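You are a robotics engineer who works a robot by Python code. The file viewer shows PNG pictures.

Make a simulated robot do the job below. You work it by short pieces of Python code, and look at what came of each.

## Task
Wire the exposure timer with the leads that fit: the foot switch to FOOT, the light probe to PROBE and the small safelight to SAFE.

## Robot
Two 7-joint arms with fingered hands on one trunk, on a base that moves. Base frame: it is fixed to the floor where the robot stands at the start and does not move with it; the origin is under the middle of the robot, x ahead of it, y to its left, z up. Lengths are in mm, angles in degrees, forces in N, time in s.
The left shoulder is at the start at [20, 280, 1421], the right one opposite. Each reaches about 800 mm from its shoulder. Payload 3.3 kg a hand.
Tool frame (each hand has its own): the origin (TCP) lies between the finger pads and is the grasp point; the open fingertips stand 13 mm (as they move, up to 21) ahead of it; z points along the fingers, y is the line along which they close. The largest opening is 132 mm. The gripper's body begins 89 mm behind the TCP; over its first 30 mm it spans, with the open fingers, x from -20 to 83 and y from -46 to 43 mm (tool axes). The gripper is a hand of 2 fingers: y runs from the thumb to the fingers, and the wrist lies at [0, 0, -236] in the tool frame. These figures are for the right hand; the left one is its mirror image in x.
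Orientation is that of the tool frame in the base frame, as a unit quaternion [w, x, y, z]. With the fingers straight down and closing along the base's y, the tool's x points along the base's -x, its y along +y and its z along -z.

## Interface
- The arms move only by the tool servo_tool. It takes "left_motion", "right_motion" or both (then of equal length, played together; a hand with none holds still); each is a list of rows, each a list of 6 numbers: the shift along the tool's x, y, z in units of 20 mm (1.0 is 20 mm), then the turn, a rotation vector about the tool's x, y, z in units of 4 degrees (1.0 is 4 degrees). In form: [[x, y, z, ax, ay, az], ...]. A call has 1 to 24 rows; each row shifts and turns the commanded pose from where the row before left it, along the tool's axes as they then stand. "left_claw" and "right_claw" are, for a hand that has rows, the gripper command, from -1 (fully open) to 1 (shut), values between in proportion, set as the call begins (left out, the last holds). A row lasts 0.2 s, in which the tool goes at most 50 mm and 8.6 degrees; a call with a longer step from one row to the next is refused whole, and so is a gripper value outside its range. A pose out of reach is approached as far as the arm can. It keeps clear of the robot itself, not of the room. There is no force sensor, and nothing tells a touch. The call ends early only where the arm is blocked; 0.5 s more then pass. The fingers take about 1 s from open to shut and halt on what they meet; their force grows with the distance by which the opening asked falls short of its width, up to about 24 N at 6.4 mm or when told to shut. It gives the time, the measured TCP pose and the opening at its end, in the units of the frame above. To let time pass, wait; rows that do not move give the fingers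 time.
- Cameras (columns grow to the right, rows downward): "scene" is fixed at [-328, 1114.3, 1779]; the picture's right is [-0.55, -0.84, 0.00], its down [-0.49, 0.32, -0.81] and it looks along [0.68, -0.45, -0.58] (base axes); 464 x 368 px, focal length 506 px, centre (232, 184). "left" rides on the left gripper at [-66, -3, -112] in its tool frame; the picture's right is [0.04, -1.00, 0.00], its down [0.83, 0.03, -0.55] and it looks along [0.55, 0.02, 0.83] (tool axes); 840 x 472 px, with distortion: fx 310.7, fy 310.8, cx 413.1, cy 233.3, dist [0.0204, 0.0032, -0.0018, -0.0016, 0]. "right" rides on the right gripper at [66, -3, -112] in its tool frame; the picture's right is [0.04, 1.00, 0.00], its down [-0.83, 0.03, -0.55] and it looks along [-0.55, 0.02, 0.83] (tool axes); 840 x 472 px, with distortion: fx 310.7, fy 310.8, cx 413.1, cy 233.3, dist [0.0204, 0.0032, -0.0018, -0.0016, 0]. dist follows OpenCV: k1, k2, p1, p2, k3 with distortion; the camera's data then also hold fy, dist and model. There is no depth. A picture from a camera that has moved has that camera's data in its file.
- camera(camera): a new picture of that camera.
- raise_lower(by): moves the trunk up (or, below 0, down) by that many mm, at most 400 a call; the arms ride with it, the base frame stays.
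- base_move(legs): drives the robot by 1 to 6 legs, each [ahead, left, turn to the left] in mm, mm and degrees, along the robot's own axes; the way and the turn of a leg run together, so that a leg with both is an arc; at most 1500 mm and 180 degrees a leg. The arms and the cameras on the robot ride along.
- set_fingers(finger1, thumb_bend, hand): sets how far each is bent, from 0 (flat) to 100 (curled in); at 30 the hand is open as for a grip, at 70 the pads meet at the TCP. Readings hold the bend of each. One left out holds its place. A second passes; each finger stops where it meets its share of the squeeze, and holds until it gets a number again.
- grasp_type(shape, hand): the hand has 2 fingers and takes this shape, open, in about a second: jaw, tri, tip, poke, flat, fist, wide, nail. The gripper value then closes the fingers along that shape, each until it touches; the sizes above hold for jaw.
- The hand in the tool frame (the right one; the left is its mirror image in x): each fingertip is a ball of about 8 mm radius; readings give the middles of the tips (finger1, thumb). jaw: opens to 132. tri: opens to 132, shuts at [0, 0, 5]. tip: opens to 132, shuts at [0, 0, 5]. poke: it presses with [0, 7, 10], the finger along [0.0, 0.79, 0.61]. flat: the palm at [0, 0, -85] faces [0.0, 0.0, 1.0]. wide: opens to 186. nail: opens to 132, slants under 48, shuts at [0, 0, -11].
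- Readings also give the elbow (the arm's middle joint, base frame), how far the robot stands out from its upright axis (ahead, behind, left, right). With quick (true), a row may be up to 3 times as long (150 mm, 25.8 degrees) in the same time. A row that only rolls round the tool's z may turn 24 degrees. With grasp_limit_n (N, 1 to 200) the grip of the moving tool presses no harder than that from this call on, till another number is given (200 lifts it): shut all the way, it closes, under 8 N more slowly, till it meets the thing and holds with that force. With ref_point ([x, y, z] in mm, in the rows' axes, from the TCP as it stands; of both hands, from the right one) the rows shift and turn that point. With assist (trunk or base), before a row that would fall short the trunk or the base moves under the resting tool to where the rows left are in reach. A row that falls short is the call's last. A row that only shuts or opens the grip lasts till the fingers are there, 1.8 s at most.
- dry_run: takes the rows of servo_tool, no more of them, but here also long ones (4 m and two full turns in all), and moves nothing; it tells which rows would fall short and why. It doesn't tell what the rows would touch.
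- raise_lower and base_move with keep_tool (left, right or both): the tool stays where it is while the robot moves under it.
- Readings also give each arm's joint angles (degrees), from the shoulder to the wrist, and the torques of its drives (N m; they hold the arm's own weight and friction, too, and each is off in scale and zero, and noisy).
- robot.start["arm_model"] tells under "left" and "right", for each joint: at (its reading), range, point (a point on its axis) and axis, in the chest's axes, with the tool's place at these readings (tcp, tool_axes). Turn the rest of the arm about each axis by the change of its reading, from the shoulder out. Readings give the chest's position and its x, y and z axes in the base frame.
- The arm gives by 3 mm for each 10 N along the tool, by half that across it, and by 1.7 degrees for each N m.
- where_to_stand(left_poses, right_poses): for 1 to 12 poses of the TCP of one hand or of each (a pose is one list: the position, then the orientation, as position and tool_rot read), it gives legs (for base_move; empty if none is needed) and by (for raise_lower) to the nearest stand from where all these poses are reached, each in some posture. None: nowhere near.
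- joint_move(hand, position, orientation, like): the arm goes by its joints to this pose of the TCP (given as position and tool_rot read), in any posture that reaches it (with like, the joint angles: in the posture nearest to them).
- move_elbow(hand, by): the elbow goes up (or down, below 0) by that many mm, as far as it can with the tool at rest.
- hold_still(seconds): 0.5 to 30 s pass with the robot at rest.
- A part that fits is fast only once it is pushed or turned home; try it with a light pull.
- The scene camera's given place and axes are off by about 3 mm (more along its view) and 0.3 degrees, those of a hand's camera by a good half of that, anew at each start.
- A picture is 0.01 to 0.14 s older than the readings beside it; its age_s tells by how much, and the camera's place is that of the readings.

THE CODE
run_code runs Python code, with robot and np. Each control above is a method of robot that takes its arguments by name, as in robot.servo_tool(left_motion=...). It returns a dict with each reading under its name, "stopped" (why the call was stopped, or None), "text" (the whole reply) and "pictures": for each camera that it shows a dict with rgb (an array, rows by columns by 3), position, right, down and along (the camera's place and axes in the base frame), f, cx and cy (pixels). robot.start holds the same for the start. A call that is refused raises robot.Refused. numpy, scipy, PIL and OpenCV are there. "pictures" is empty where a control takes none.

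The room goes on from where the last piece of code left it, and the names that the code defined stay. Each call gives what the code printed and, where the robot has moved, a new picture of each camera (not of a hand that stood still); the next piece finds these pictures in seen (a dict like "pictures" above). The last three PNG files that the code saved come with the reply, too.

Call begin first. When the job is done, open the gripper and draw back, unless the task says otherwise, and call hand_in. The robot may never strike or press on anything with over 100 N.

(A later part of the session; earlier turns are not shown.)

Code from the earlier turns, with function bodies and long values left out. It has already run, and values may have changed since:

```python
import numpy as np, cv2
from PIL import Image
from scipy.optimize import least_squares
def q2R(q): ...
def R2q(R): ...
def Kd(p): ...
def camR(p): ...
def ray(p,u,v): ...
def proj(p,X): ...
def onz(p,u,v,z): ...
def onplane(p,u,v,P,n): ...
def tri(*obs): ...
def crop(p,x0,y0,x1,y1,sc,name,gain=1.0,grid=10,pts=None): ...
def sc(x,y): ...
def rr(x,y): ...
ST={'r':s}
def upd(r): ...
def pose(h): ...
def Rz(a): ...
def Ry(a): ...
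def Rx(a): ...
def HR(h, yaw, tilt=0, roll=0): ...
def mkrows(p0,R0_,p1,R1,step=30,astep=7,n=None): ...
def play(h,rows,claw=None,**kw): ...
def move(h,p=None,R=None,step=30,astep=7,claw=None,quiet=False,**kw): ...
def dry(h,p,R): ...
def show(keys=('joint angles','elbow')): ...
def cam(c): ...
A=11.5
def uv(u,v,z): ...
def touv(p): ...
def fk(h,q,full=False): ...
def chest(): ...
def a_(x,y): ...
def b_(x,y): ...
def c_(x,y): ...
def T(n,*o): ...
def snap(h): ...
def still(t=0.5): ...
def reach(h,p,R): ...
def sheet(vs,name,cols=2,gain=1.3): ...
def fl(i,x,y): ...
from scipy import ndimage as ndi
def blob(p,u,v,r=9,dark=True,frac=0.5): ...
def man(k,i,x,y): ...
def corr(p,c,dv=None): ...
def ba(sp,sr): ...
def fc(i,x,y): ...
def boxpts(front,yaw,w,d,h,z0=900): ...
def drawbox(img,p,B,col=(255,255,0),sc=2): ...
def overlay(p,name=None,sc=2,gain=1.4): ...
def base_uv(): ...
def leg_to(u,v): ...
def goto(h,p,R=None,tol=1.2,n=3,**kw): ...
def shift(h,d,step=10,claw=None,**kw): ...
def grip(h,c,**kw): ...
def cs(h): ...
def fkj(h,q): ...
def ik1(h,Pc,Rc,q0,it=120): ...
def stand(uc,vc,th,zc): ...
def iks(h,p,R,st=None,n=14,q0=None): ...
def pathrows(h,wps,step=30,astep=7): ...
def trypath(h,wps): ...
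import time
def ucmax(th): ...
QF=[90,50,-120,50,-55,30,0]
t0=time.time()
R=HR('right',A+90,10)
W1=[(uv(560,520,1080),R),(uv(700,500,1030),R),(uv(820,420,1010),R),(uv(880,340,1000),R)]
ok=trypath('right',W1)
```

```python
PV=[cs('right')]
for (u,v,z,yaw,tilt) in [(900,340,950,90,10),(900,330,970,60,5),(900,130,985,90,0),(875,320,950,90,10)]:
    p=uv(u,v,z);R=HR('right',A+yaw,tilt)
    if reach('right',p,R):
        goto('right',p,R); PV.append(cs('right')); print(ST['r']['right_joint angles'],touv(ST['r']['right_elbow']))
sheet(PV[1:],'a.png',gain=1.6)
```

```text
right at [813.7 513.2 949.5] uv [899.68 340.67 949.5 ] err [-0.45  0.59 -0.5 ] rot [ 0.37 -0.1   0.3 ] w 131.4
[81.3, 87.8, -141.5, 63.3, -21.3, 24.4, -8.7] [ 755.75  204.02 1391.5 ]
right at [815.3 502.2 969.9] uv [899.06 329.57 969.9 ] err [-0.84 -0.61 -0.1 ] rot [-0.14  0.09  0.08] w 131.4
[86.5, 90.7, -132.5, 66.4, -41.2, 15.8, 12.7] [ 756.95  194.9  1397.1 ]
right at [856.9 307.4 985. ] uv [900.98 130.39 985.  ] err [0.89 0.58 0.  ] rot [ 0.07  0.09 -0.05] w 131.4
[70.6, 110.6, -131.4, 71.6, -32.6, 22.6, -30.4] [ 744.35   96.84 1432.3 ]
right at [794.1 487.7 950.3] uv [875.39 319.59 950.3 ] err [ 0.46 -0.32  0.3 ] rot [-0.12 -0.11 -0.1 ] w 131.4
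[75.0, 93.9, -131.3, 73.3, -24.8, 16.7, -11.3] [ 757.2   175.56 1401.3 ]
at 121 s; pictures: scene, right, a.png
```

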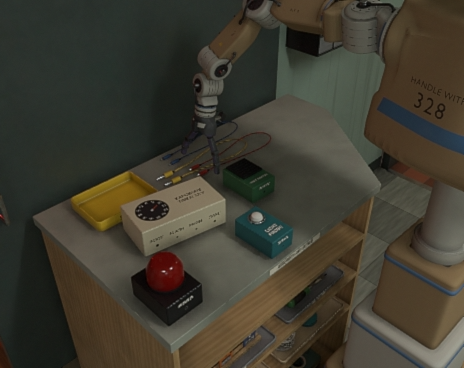

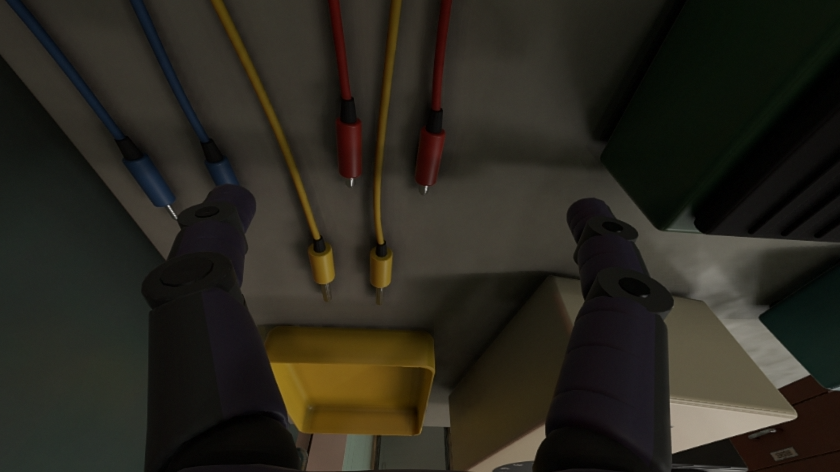

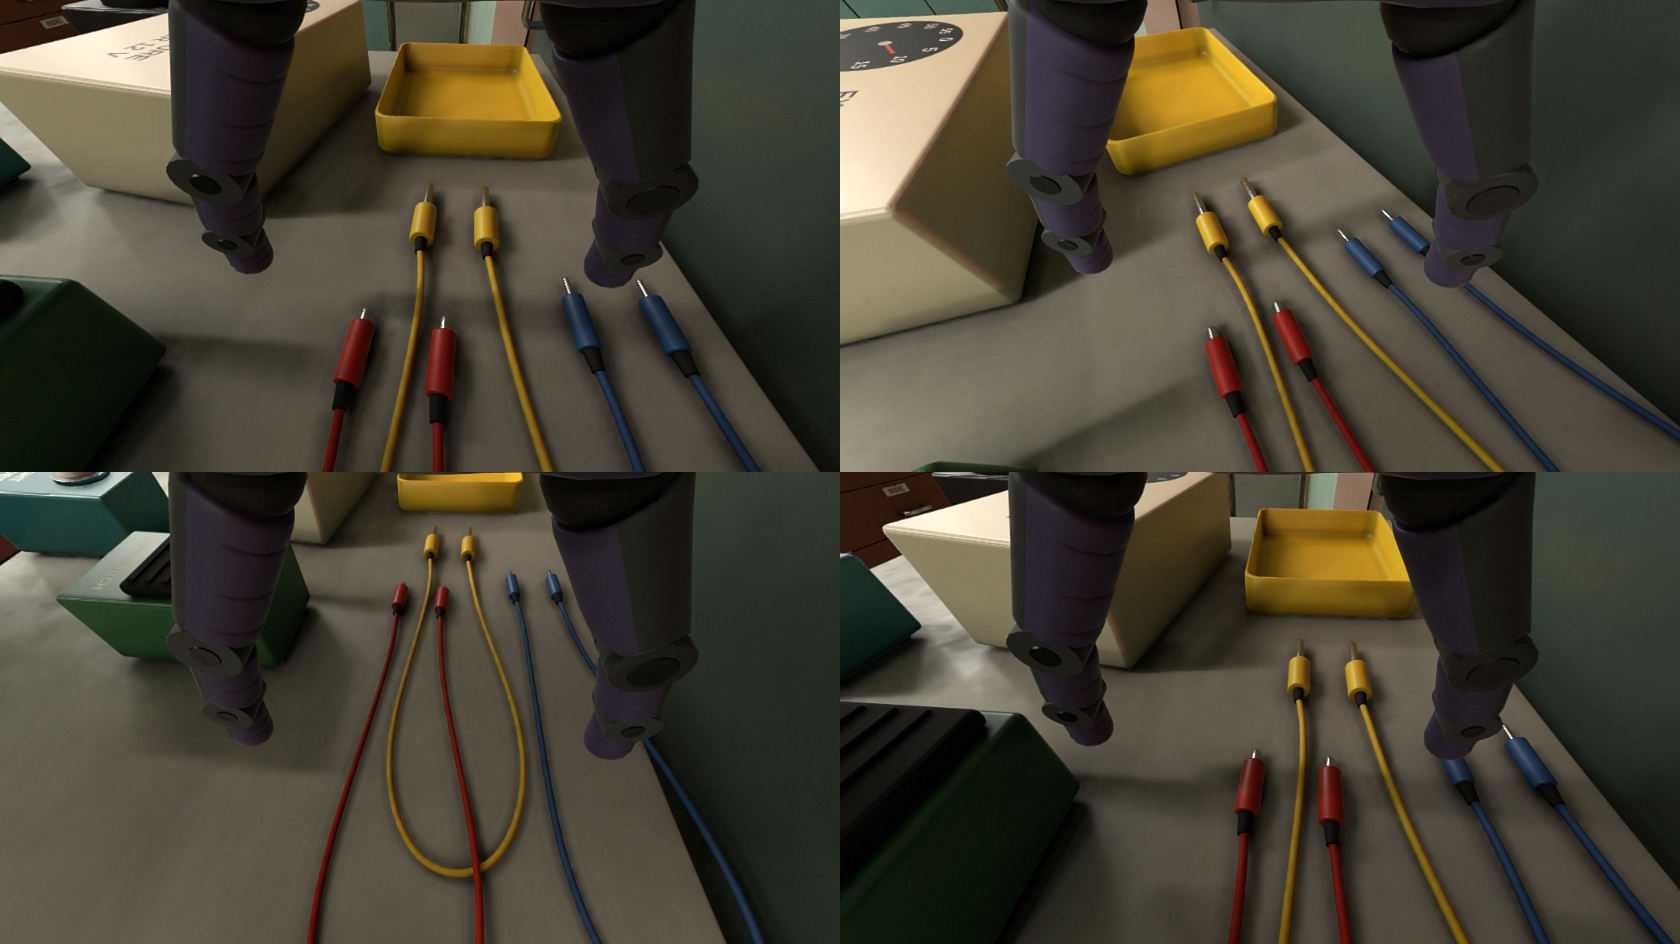

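```python
from scipy.spatial import ConvexHull
def colimg(p,col):
    im=p['rgb'].astype(float);r,g,b=im[...,0],im[...,1],im[...,2];s_=r+g+b+15
    return {'red':(r-g)/s_,'yel':((r+g)/2-b)/s_,'blue':(b-r)/s_}[col]
def dirv(az,el): 
    az,el=np.radians([az,el]);return np.array([np.cos(az)*np.cos(el),np.sin(az)*np.cos(el),np.sin(el)])
def circ(C,d,r,n=36):
    a=np.cross(d,[0,0,1.]) if abs(d[2])<.95 else np.cross(d,[1.,0,0]);a/=np.linalg.norm(a);b=np.cross(d,a);t=np.linspace(0,2*np.pi,n,endpoint=False)
    return C+r*(np.outer(np.cos(t),a)+np.outer(np.sin(t),b))
def hull(p,C0,C1,d,r0,r1):
    Q=proj(p,np.vstack([circ(C0,d,r0),circ(C1,d,r1)]));H=ConvexHull(Q);return Q[H.vertices],H.equations
DIM={'red':dict(rb=7,Lb=30,rp=2.75,Lp=9.5,Lr=10),'yel':dict(rb=9,Lb=30,rp=3.17,Lp=31,Lr=10),'blue':dict(rb=6.5,Lb=28,rp=1.75,Lp=14.5,Lr=10)}
def drawplug(p,col,F,d,half=45,sc=6,gain=1.8,extra=None,ctr=None):
    D=DIM[col];c=proj(p,F-d*5)[0] if ctr is None else ctr;x0,y0=int(c[0]-half),int(c[1]-half);x0=max(0,min(x0,840-2*half));y0=max(0,min(y0,472-2*half))
    img=crop(p,x0,y0,x0+2*half,y0+2*half,sc,None,gain,10).copy()
    for C0,C1,r0,r1 in[(F,F-d*D['Lb'],D['rb'],D['rb']),(F,F+d*D['Lp'],D['rp'],D['rp'])]:
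        Q,_=hull(p,C0,C1,d,r0,r1);cv2.polylines(img,[np.int32(((Q-[x0,y0]+.5)*sc-.5)*16)],True,(0,255,0),1,cv2.LINE_AA,4)
    if extra is not None:
        for Q in extra:
            for q in np.atleast_2d(Q): cv2.circle(img,tuple(np.int32((q-[x0,y0]+.5)*sc-.5)),1,(0,255,255),-1)
    return img
def edgepts(p,col,F,d,rng=5):
    D=DIM[col];Q,eq=hull(p,F,F-d*D['Lb'],d,D['rb'],D['rb']);ci=ndi.gaussian_filter(colimg(p,col),0.6)
    Qc=np.vstack([Q,Q[:1]]);L=np.r_[0,np.cumsum(np.linalg.norm(np.diff(Qc,axis=0),axis=1))];ss=np.arange(0,L[-1],1.5)
    S=np.c_[np.interp(ss,L,Qc[:,0]),np.interp(ss,L,Qc[:,1])];N=eq[np.argmax(S@eq[:,:2].T+eq[:,2],1),:2]
    im=p['rgb'].astype(float);lin={'red':im[...,0]-im[...,1]*1.1,'yel':(im[...,0]+im[...,1])/2-im[...,2]*1.25,'blue':im[...,2]-im[...,0]*.85}[col]
    t=np.arange(-rng,rng+.01,.25);out=[]
    for a,n in zip(S,N):
        X=a+np.outer(t,n);v=ndi.map_coordinates(ci,[X[:,1],X[:,0]],order=1);g=-np.gradient(v);k=g.argmax()
        if 1<k<len(t)-2 and v[max(0,k-6)]-v[min(len(t)-1,k+6)]>0.06:
            w=np.clip(g-g[k]*.5,0,None)*(abs(t-t[k])<1.6);out.append(a+n*(w*t).sum()/w.sum())
    return np.array(out).reshape(-1,2)
def fitplug(ps,col,F,az,el,free=(),prior=None,its=(6,4,3),verbose=True):
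    x=np.r_[F,az,el,[DIM[col][k] for k in free]]
    for rng in its:
        E=[edgepts(p,col,x[:3],dirv(x[3],x[4]),rng) for p in ps]
        def res(x):
            D=dict(DIM[col]);D.update(zip(free,x[5:]));d=dirv(x[3],x[4]);o=[]
            for p,e in zip(ps,E):
                if len(e): _,eq=hull(p,x[:3],x[:3]-d*D['Lb'],d,D['rb'],D['rb']);o.append((e@eq[:,:2].T+eq[:,2]).max(1))
            if prior: o.append(np.atleast_1d(prior(x)))
            return np.concatenate(o)
        o=least_squares(res,x,loss='cauchy',f_scale=0.4,diff_step=None,x_scale=1.0);x=o.x
        DIM[col].update(zip(free,x[5:]))
    if verbose: print(col,'F',x[:3],'uv',touv(x[:3]),'az %.1f el %.1f'%(x[3],x[4]),x[5:],'medres %.2f'%np.median(abs(o.fun)),[len(e) for e in E])
    return x[:3],x[3],x[4],E
def fp(i,x,y): return (PV[i],839-x%840,471-y%472)
tips=dict(red1=T('r1',fp(1,365,309),fp(2,1210,326),fp(4,1258,749)),red2=T('r2',fp(1,443,317),fp(2,1276,302),fp(4,1328,756)),
 yel1=T('y1',fp(1,430,183),fp(2,1196,191),fp(4,1301,639)),yel2=T('y2',fp(1,485,186),fp(2,1244,177),fp(4,1352,642)),
 blue1=T('b1',fp(1,565,278),fp(2,1339,230)),blue2=T('b2',fp(1,638,280),fp(2,1382,210)))
PL={};ims=[]
for k,tp in tips.items():
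    col=k[:-1];vs=[PV[0],PV[1],PV[2]]+([PV[4]] if k!='blue1' else [])
    F,az,el,E=fitplug(vs,col,tp-dirv(A+88,0)*DIM[col]['Lp'],A+88,0,free=('rb','Lb'))
    PL[k]=(F,az,el);print('   pin',np.dot(tp-F,dirv(az,el)))
    ims.append(np.vstack([drawplug(vs[j],col,F,dirv(az,el),50,3,extra=[E[j]]) for j in(0,1,2)]))
Image.fromarray(np.hstack(ims)).save('a.png')
```

```text
r1 xyz [786.71 506.64 909.49] uv [871.93 339.62 909.49] [0.78 0.58 0.52]
r2 xyz [825.55 510.16 911.42] uv [910.69 335.33 911.42] [0.35 0.26 0.61]
y1 xyz [793.9  615.99 910.73] uv [900.77 445.34 910.73] [0.42 0.67 0.46]
y2 xyz [833.22 622.71 910.21] uv [940.65 444.1  910.21] [0.34 0.61 0.93]
b1 xyz [886.9  554.44 905.56] uv [979.63 366.49 905.56] [0.27 0.27]
b2 xyz [926.29 563.84 905.16] uv [1020.11  367.85  905.16] [0.23 0.23]
red F [786.77 499.93 905.05] uv [870.65 333.03 905.05] az 97.4 el 0.5 [ 5.76 27.73] medres 0.26 [98, 105, 105, 92]
   pin 6.700230311270322
red F [827.02 505.34 904.61] uv [911.16 330.31 904.61] az 97.8 el 2.7 [ 5.88 27.53] medres 0.34 [100, 111, 97, 97]
   pin 5.2885422366013275
yel F [796.77 590.52 906.21] uv [898.51 419.82 906.21] az 98.6 el -0.8 [ 8.42 27.8 ] medres 0.39 [61, 76, 74, 63]
   pin 25.543117682174145
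yel F [836.27 596.11 906.51] uv [938.33 417.41 906.51] az 97.6 el -5.2 [ 7.57 30.71] medres 0.47 [71, 73, 72, 71]
   pin 26.327497991448325
blue F [889.82 541.46 904.91] uv [979.91 353.19 904.91] az 95.3 el -11.0 [ 5.18 27.3 ] medres 0.36 [87, 98, 75]
   pin 12.829485179015705
blue F [930.25 552.81 903.31] uv [1021.79  356.25  903.31] az 103.5 el 0.6 [ 5.34 27.62] medres 0.24 [92, 108, 76, 95]
   pin 11.669427035749045
at 121 s; pictures: a.png
```

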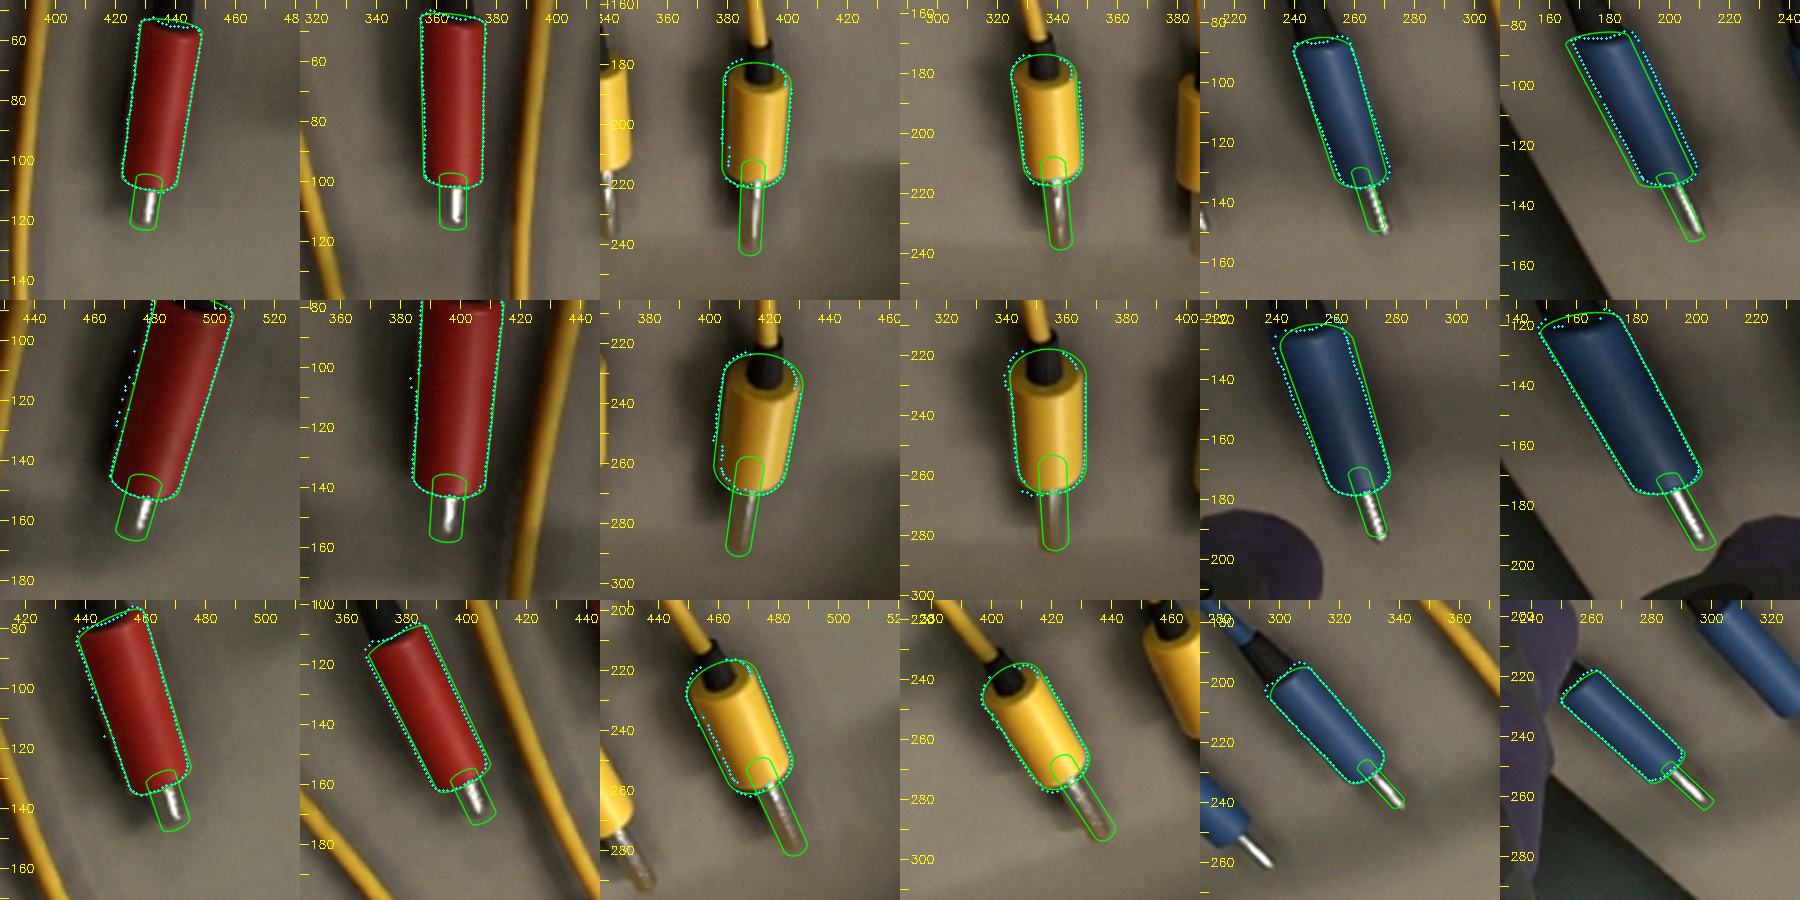

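```python
DIM['red'].update(rb=5.75,Lb=28,Lp=9.5);DIM['yel'].update(rb=8.0,Lb=28,Lp=30.5);DIM['blue'].update(rb=5.2,Lb=27.5,Lp=14.5)
ZT=899.5
def claw(w): return 1-w/66.
def pickpose(F,az,tilt=12,back=17,roll=0,h='right'):
    R=HR(h,az,tilt,roll);Pt=np.array(F,float)-back*dirv(az,0);Pt[2]=ZT+8
    return Pt-4.8*R[:,2],R
def refit(v,col,F,az,its=(6,4,3)):
    F=np.array([F[0],F[1],ZT+DIM[col]['rb']])
    F,az,el,E=fitplug([v],col,F,az,0,prior=lambda x:np.array([(x[2]-ZT-DIM[col]['rb'])*3,x[4]*3]).repeat(30)*.3,its=its)
    return F,az,E[0]
def tipsW(v): return np.array(v['tips'])@v['R'].T+v['tcp']
F,az,_=PL['red1']
p,R=pickpose(F,az)
grip('right',claw(20))
goto('right',p+[0,0,22],R,tol=0.9)
v=cs('right');F,az,E=refit(v,'red',F,az)
tw=tipsW(v);print(touv(tw.T).T)
Image.fromarray(drawplug(v,'red',F,dirv(az,0),110,5,extra=[E,proj(v,tw)])).save('a.png')
```

```text
width 18.7 [[0.0, 16.7, 5.1], [0.1, -19.1, 4.6]] [64.0, 64.0]
right at [788.8 482.6 933.7] uv [869.18 315.65 933.7 ] err [-0.28  0.52 -0.5 ] rot [ 0.12 -0.06  0.28] w 18.8
red F [786.68 500.03 905.25] uv [870.58 333.15 905.25] az 98.0 el -0.0 [] medres 0.11 [96]
[[852.6  317.84 928.69]
 [888.3  315.23 929.21]]
at 125 s; pictures: scene, right, a.png
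```

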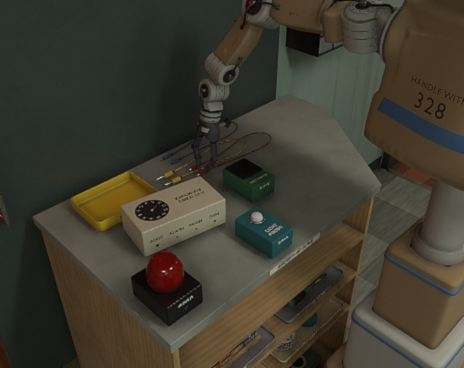

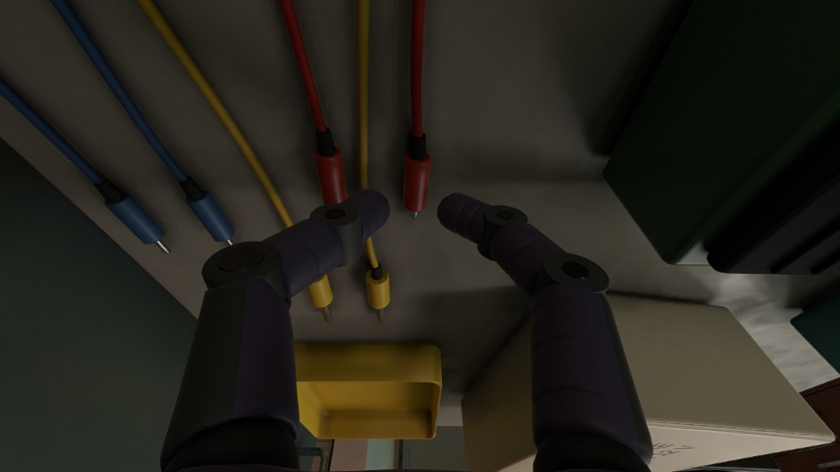

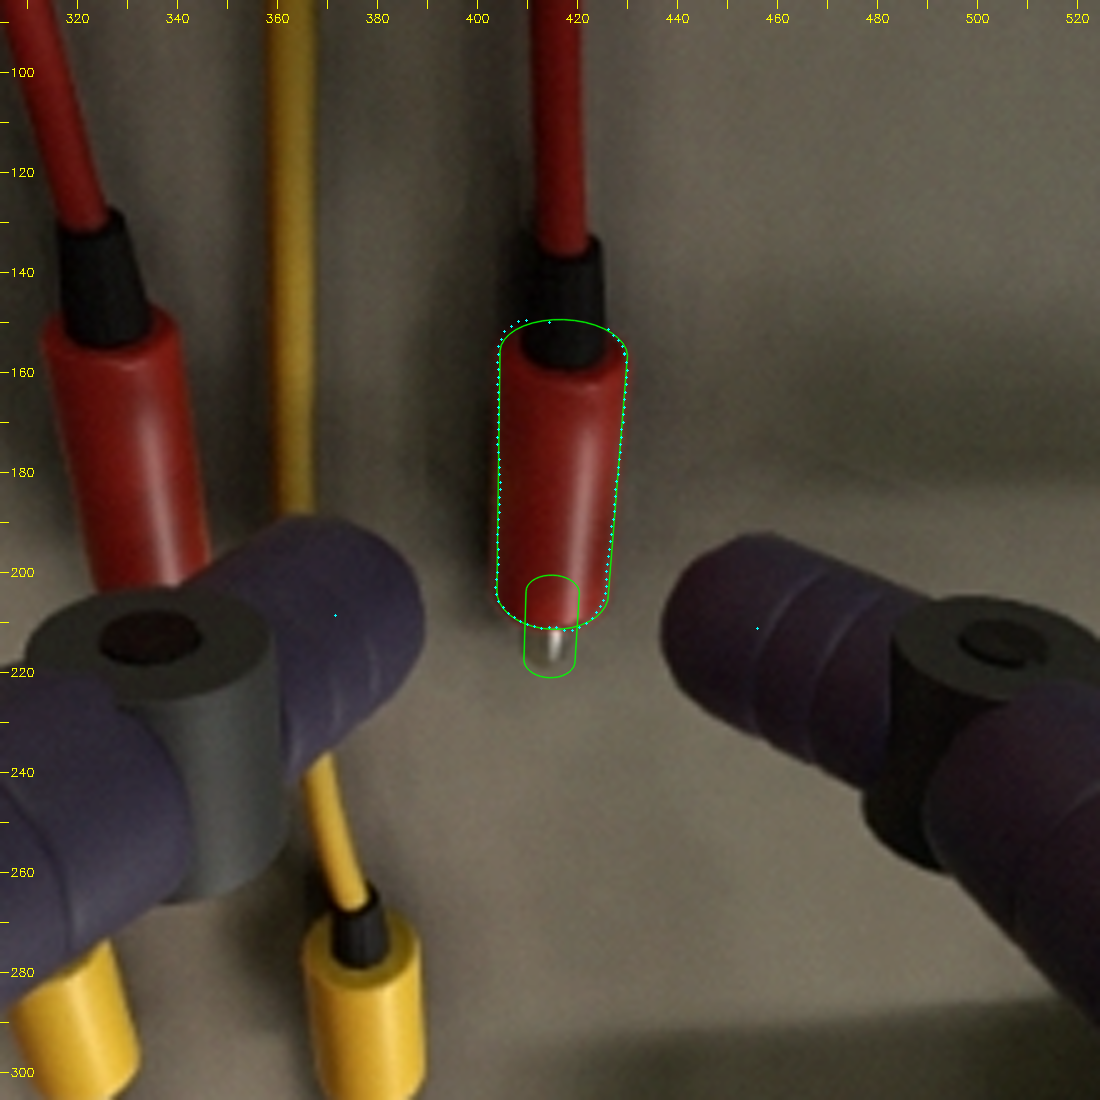

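```python
shift('right',uv(-1.8,0,-12),step=6); print(ST['r']['right_joint torques'])
for i in range(3):
    shift('right',[0,0,-3.3],step=3.3); print(ST['r']['right_joint torques'])
v=cs('right');F2,az2,E=refit(v,'red',F,az)
tw=tipsW(v);print(touv(tw.T).T)
Image.fromarray(drawplug(v,'red',F2,dirv(az2,0),110,5,extra=[E,proj(v,tw)])).save('a.png')
```

```text
right shift asked [ -1.76  -0.36 -12.  ] got [ -2.   -1.  -13.3] at [786.8 481.6 920.4] w 18.8
[2.56, 5.21, 0.71, -2.88, 0.12, -0.06, -0.17]
right shift asked [ 0.   0.  -3.3] got [-0.3 -0.2 -3.4] at [786.5 481.4 917. ] w 18.8
[3.27, 5.69, 1.17, -2.26, 0.05, -0.17, -0.23]
right shift asked [ 0.   0.  -3.3] got [-0.1 -1.4 -2.3] at [786.4 480.  914.7] w 19.1
[2.36, 4.52, -0.11, -2.44, 0.01, 0.01, -0.12]
right shift asked [ 0.   0.  -3.3] got [ 0.4  0.1 -0.5] at [786.8 480.1 914.2] w 21.1
[1.37, 3.77, -1.02, -1.73, -0.44, 0.13, -0.14]
red F [785.61 499.59 905.24] uv [869.44 332.94 905.24] az 97.3 el -0.0 [] medres 0.11 [99]
[[849.92 315.57 908.2 ]
 [885.74 313.04 910.  ]]
at 127 s; pictures: scene, right, a.png
```

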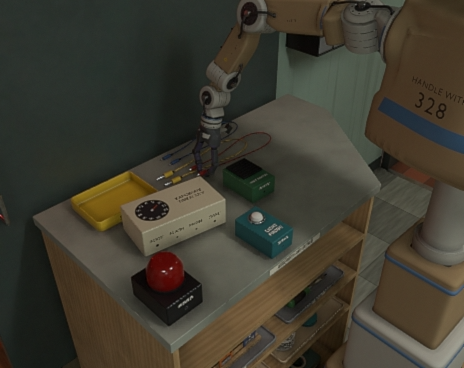

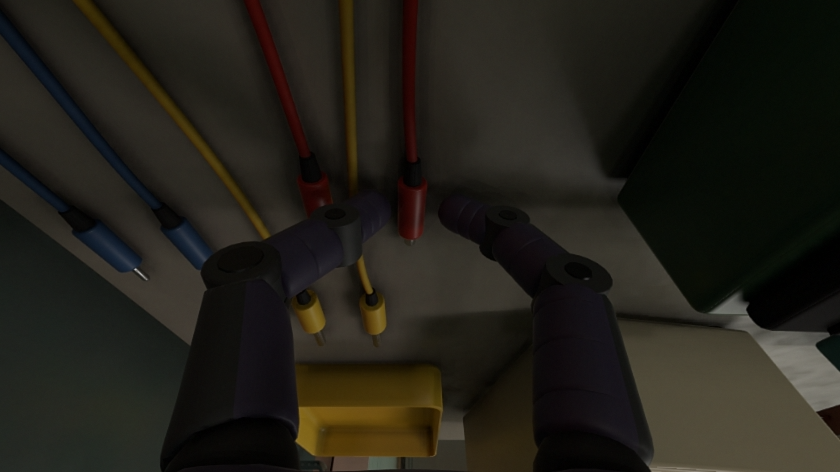

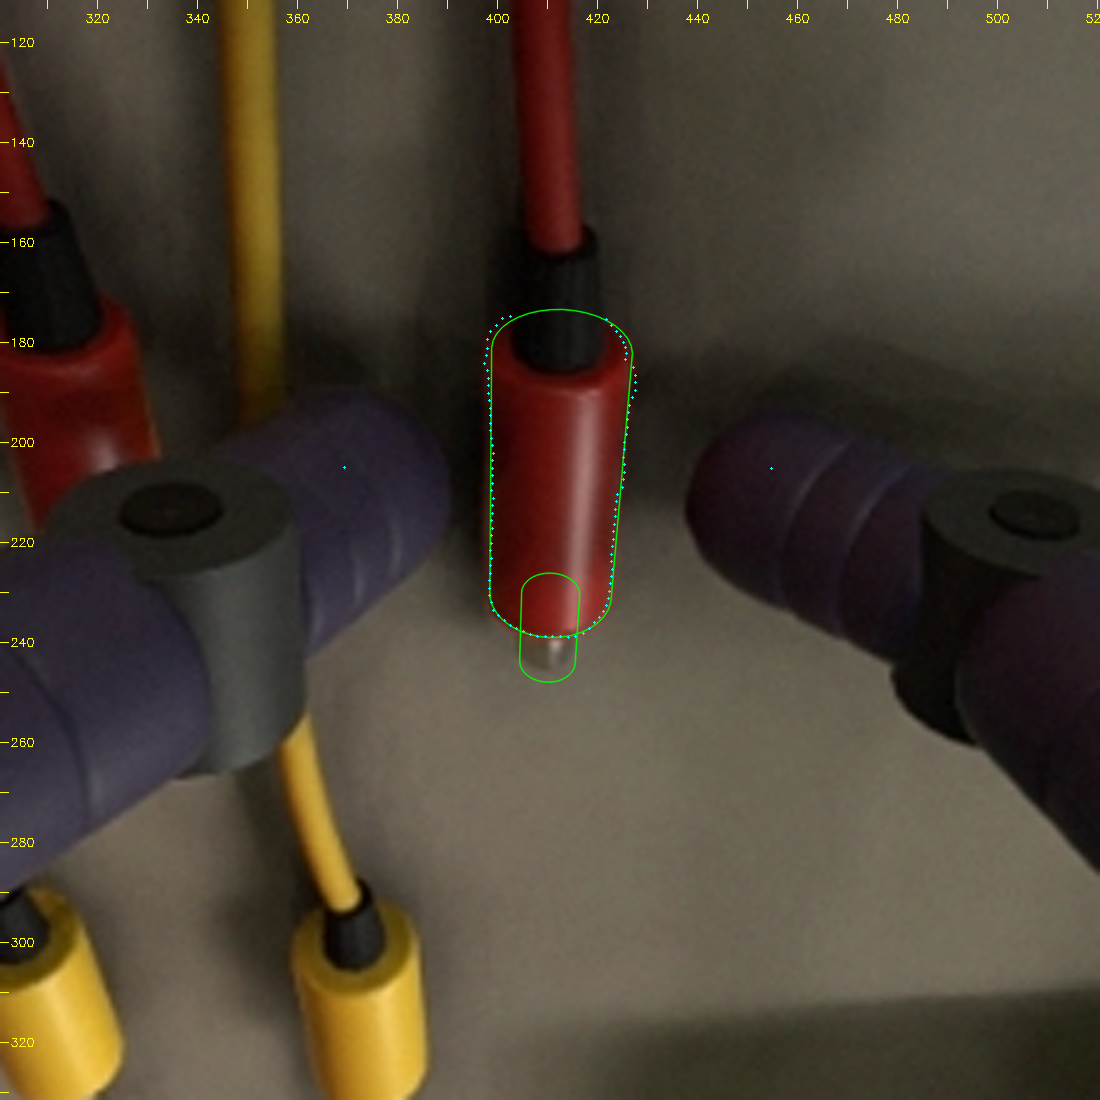

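```python
grip('right',1,grasp_limit_n=8)
va=cs('right')
shift('right',[0,0,8],step=4)
shift('right',[0,0,16],step=8)
vb=cs('right')
grip('right',1,grasp_limit_n=200); still(1.0)
vc=cs('right')
Image.fromarray(np.hstack([crop(v,350,140,480,270,4,None,2) for v in(va,vb,vc)])).save('a.png')
print(ST['r']['right_width'],ST['r']['right_fingertips'])
```

```text
width 11.9 [[-0.7, 12.9, 4.8], [-0.1, -15.1, 5.1]] [67.0, 66.0]
right shift asked [0. 0. 8.] got [-3.4  0.5  5.9] at [785.8 482.6 919.9] w 8.1
right shift asked [ 0.  0. 16.] got [ 0.5 -0.3 16.4] at [786.3 482.3 936.3] w 8.1
width 8.1 [[0.4, 8.2, 4.2], [0.3, -12.0, 3.6]] [70.0, 67.0]
7.7 [[0.4, 8.2, 4.2], [0.3, -12.0, 3.6]]
at 131 s; pictures: scene, right, a.png
```

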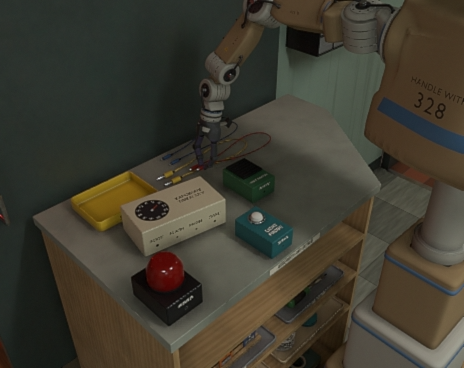

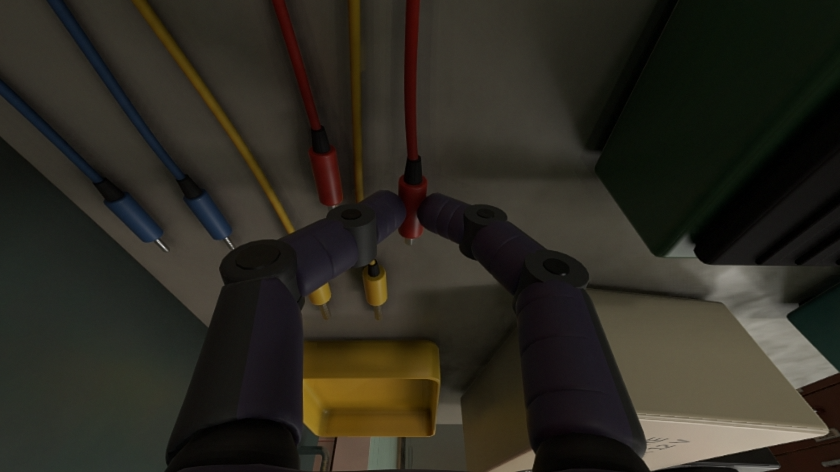

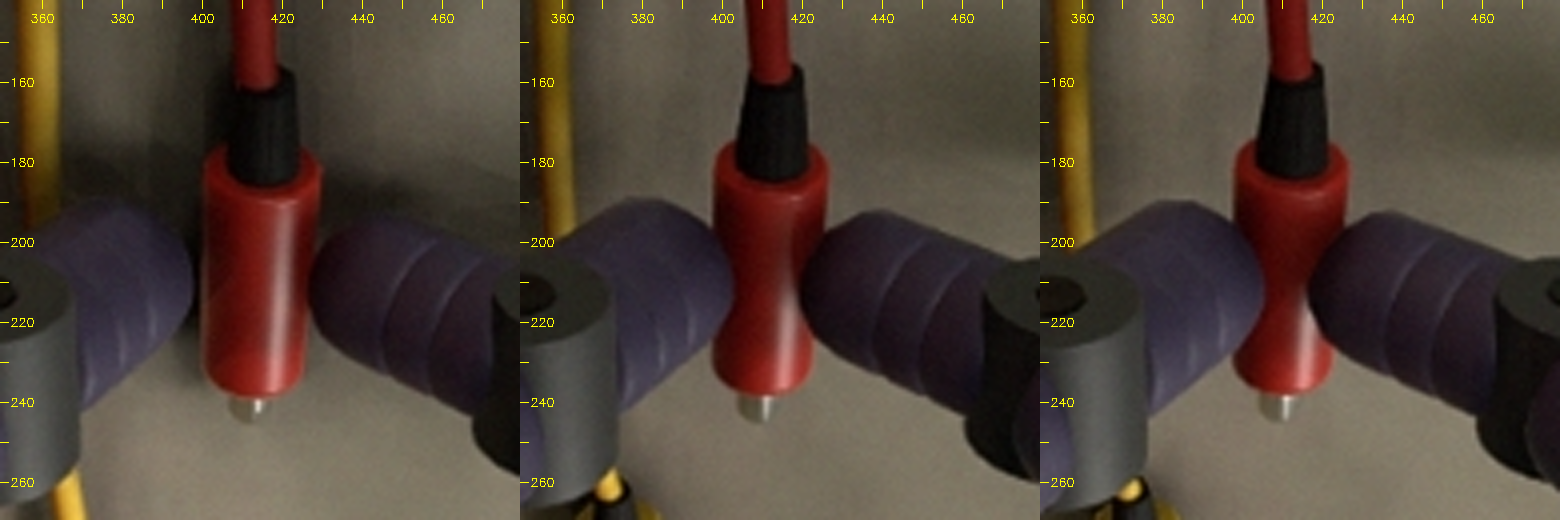

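```python
REF=dict(va=va,vc=vc,F=F2,az=az2)
W=[(uv(865,330,1010),HR('right',A+86,12)),(uv(760,420,1045),HR('right',A+65,12)),(uv(630,440,1050),HR('right',A+30,12))]
if trypath('right',W):
    for w in W: move('right',*w,step=20,astep=5); print(ST['r']['right_joint angles'])
v=cs('right')
Image.fromarray(np.hstack([crop(x_,350,140,480,270,4,None,2) for x_ in(vc,v)])).save('a.png')
crop(cam('scene'),100,90,330,290,5,'b.png',1.6,0);
```

```text
every row is in reach
right at [ 782.6  493.7 1010.2] err [ 0.76 -2.13  0.2 ] rot err [0.03 0.01 0.16] w 7.4
[73.0, 104.2, -111.6, 84.2, -40.2, 10.6, -13.5]
right at [ 661.1  564.3 1045.8] err [0.09 1.21 0.8 ] rot err [ 0.21  0.17 -0.04] w 0.0
[77.8, 96.0, -99.1, 108.3, -59.1, -12.3, 33.7]
right at [ 530.5  558.6 1048. ] err [ 0.87  1.83 -2.  ] rot err [ 0.22 -0.33  0.21] w 0.0
[77.7, 71.1, -95.6, 125.8, -83.2, -24.7, 113.9]
at 138 s; pictures: scene, right, a.png, b.png
```

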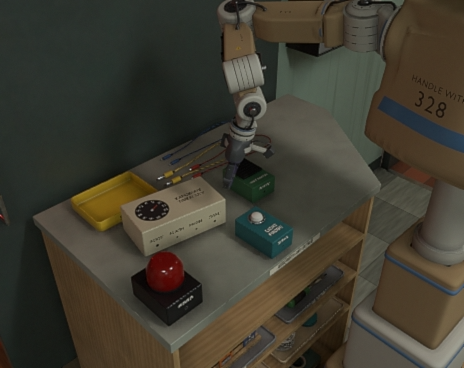

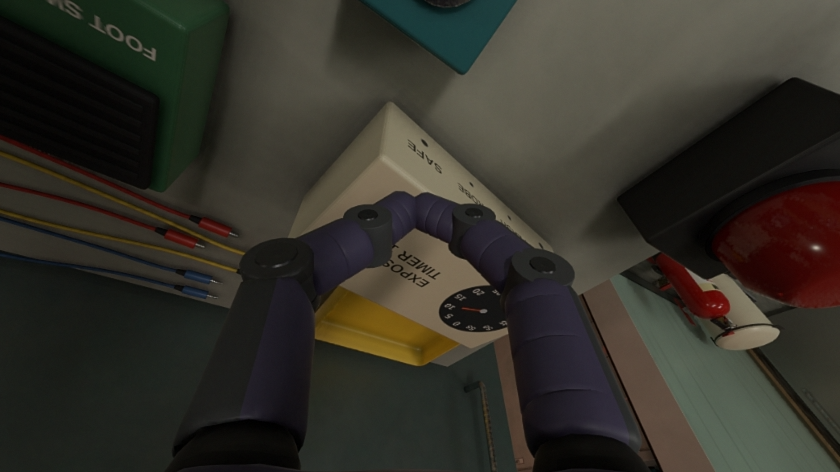

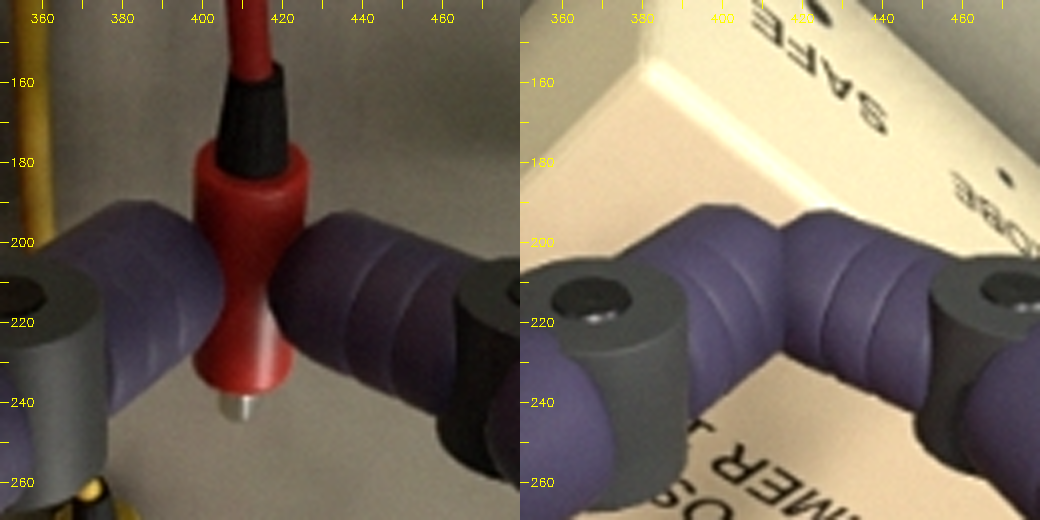

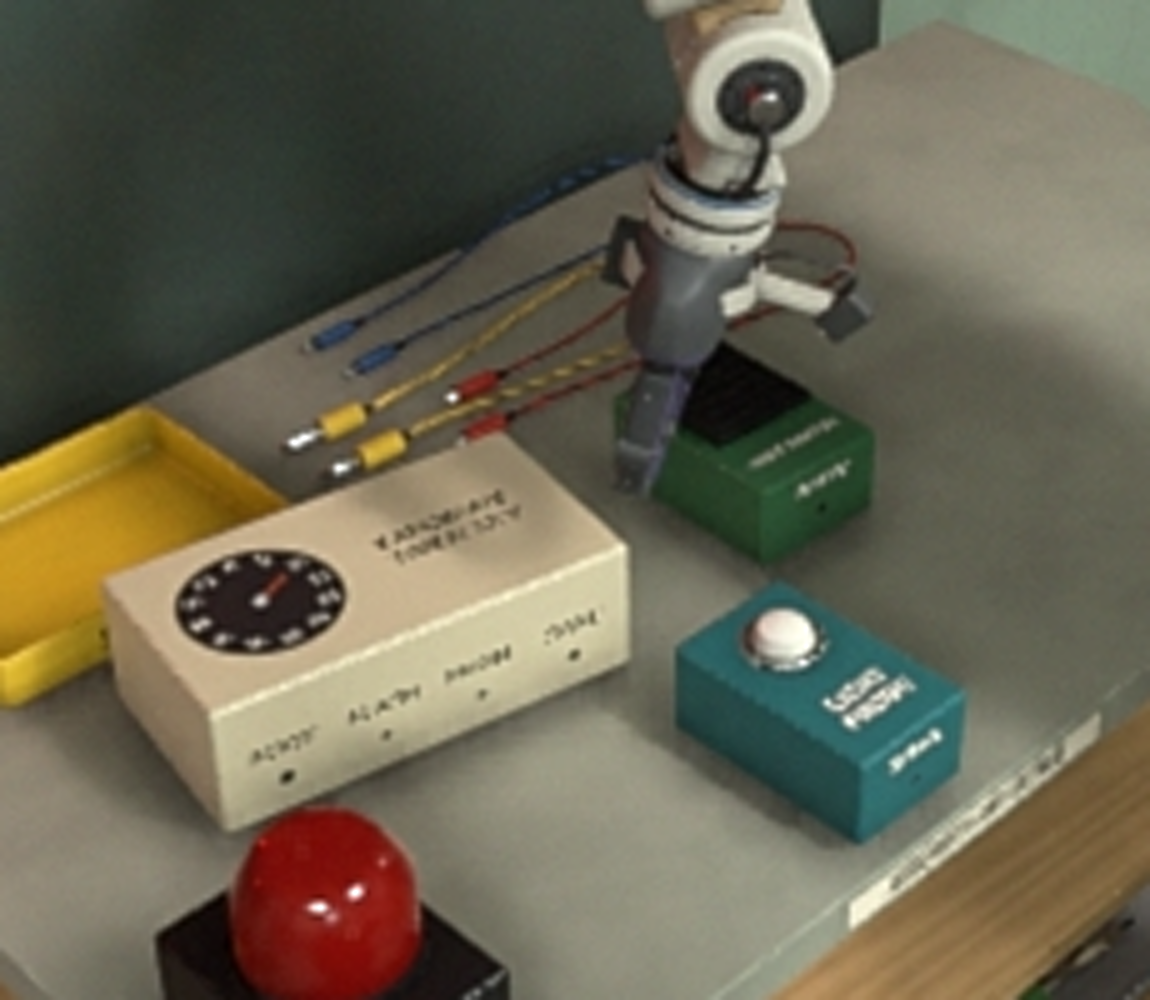

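```python
grip('right',claw(20))
W=[(uv(760,420,1045),HR('right',A+65,5)),(uv(850,340,1010),HR('right',A+86,0)),(uv(860,340,965),HR('right',A+86,0))]
if trypath('right',W):
    for w in W: move('right',*w); print(ST['r']['right_joint angles'])
v=cs('right')
crop(v,200,0,700,400,3,'a.png',2,20);
```

```text
width 18.8 [[0.8, 16.7, 4.4], [-0.1, -18.5, 4.5]] [64.0, 64.0]
every row is in reach
right at [ 664.2  562.7 1045.2] err [ 3.19 -0.39  0.2 ] rot err [-0.21  0.46 -0.22] w 20.1
[81.9, 91.0, -98.9, 100.0, -68.9, -5.1, 32.5]
right at [ 765.   504.7 1010. ] err [-0.15  2.06  0.  ] rot err [-0.23 -0.26 -0.28] w 20.1
[73.5, 94.2, -103.1, 79.2, -61.0, 6.1, -10.3]
right at [774.6 502.4 965. ] err [-0.35 -2.23  0.  ] rot err [0.   0.   0.37] w 20.1
[66.2, 88.4, -109.7, 71.5, -47.7, 12.0, -9.5]
at 143 s; pictures: scene, right, a.png
```

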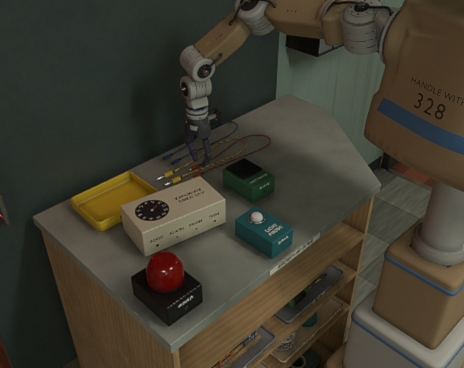

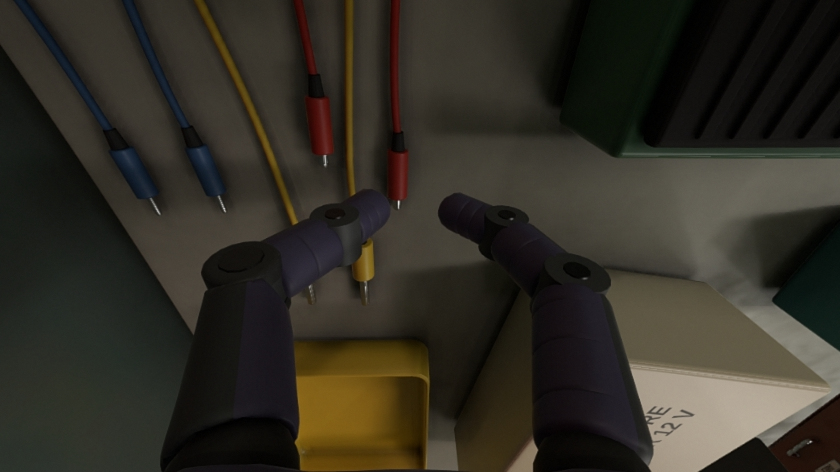

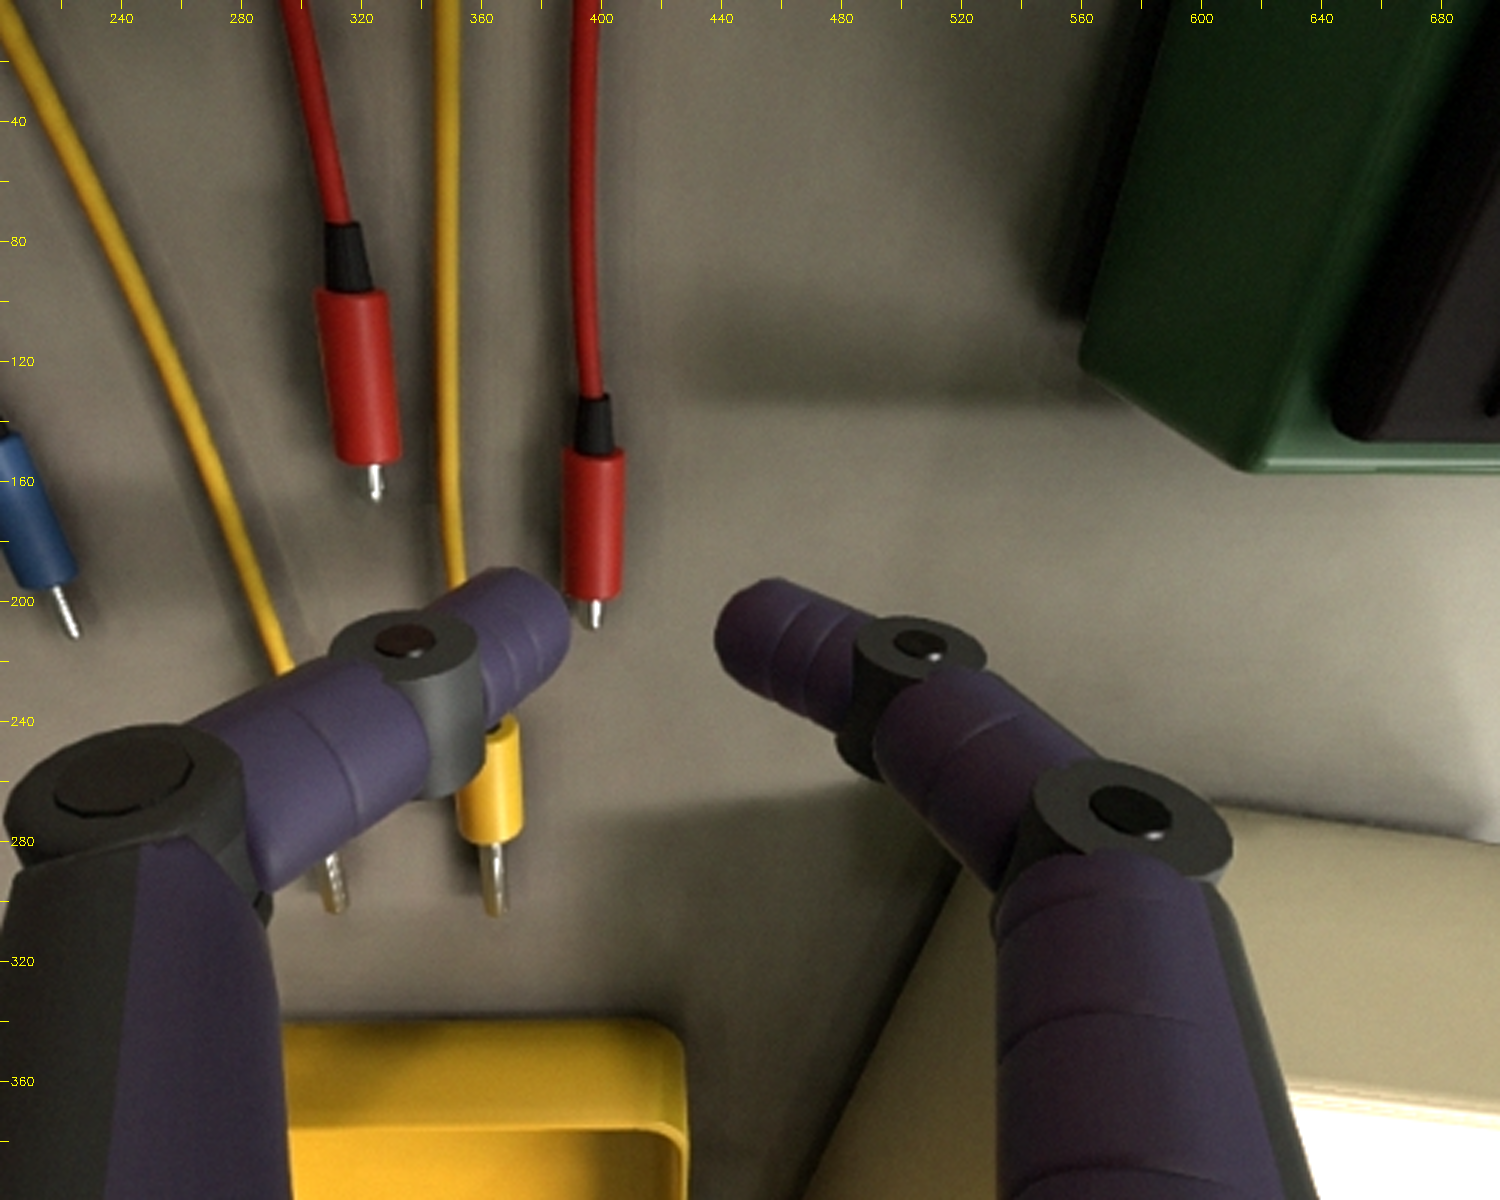

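```python
def guess(v,col,front,rear):
    z=ZT+DIM[col]['rb'];a=onz(v,*front,z);b=onz(v,*rear,z);az=np.degrees(np.arctan2(*(a-b)[[1,0]]));return (a+b)/2+dirv(az,0)*DIM[col]['Lb']/2,az
def hover(col,F,az,tilt=0,back=17,w=None,dz=22,zt=4.8,bias=0):
    R=HR('right',az,tilt);Pt=np.array(F,float)-back*dirv(az,0);Pt[2]=ZT+8;p=Pt-zt*R[:,2]+bias*R[:,1]
    goto('right',p+[0,0,dz],R,tol=0.9)
    v=cs('right');F,az,E=refit(v,col,F,az);return F,az,v,E
def rel(v,F,az):
    Ft=v['R'].T@(F-v['tcp']);dt=v['R'].T@dirv(az,0);return Ft,dt
F,az=guess(v,'red',(398,196),(397,149));F,az,E=refit(v,'red',F,az)
F,az,v,E=hover('red',F,az,bias=2.5)
print(rel(v,F,az))
shift('right',[0,0,-16],step=8); print(ST['r']['right_joint torques'])
for i in range(4):
    shift('right',[0,0,-1.5],step=3.3); print(ST['r']['right_joint torques'])
v=cs('right');F2,az2,E=refit(v,'red',F,az);print(rel(v,F2,az2))
Image.fromarray(drawplug(v,'red',F2,dirv(az2,0),110,4,extra=[E])).save('a.png')
```

```text
red F [781.91 523.8  905.24] uv [870.64 357.39 905.24] az 98.2 el -0.0 [] medres 0.02 [84]
right at [782.5 507.4 933.8] uv [867.95 341.21 933.8 ] err [ 0.63  0.79 -0.5 ] rot [0.07 0.09 0.13] w 20.1
red F [780.85 524.34 905.24] uv [869.71 358.14 905.24] az 98.3 el -0.0 [] medres 0.10 [98]
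(array([-16.96,  -0.86,  28.58]), array([-1., -0.,  0.]))
right shift asked [  0.   0. -16.] got [ -1.4  -1.3 -14.7] at [781.1 506.1 919.1] w 20.1
[5.24, 7.0, 1.87, -2.7, -0.24, -0.09, -0.21]
right shift asked [ 0.   0.  -1.5] got [ 0.   0.3 -2.1] at [781.1 506.4 917. ] w 20.1
[5.18, 6.41, 1.21, -2.87, -0.11, -0.13, -0.15]
right shift asked [ 0.   0.  -1.5] got [-0.2 -0.3 -0.5] at [780.9 506.1 916.5] w 20.1
[5.18, 6.56, 1.33, -3.29, -0.15, -0.08, -0.13]
right shift asked [ 0.   0.  -1.5] got [ 0.8  0.6 -1.3] at [781.7 506.7 915.2] w 20.2
[5.64, 7.2, 1.16, -2.65, -0.19, -0.16, -0.18]
right shift asked [ 0.   0.  -1.5] got [-0.1 -0.1 -0.3] at [781.6 506.6 914.9] w 20.6
[4.18, 5.85, 0.68, -2.53, -0.19, 0.06, -0.13]
red F [782.17 524.92 905.24] uv [871.12 358.44 905.24] az 98.0 el 0.0 [] medres 0.15 [104]
(array([-18.  ,  -3.24,   9.74]), array([-1.  , -0.01,  0.  ]))
at 149 s; pictures: scene, right, a.png
```

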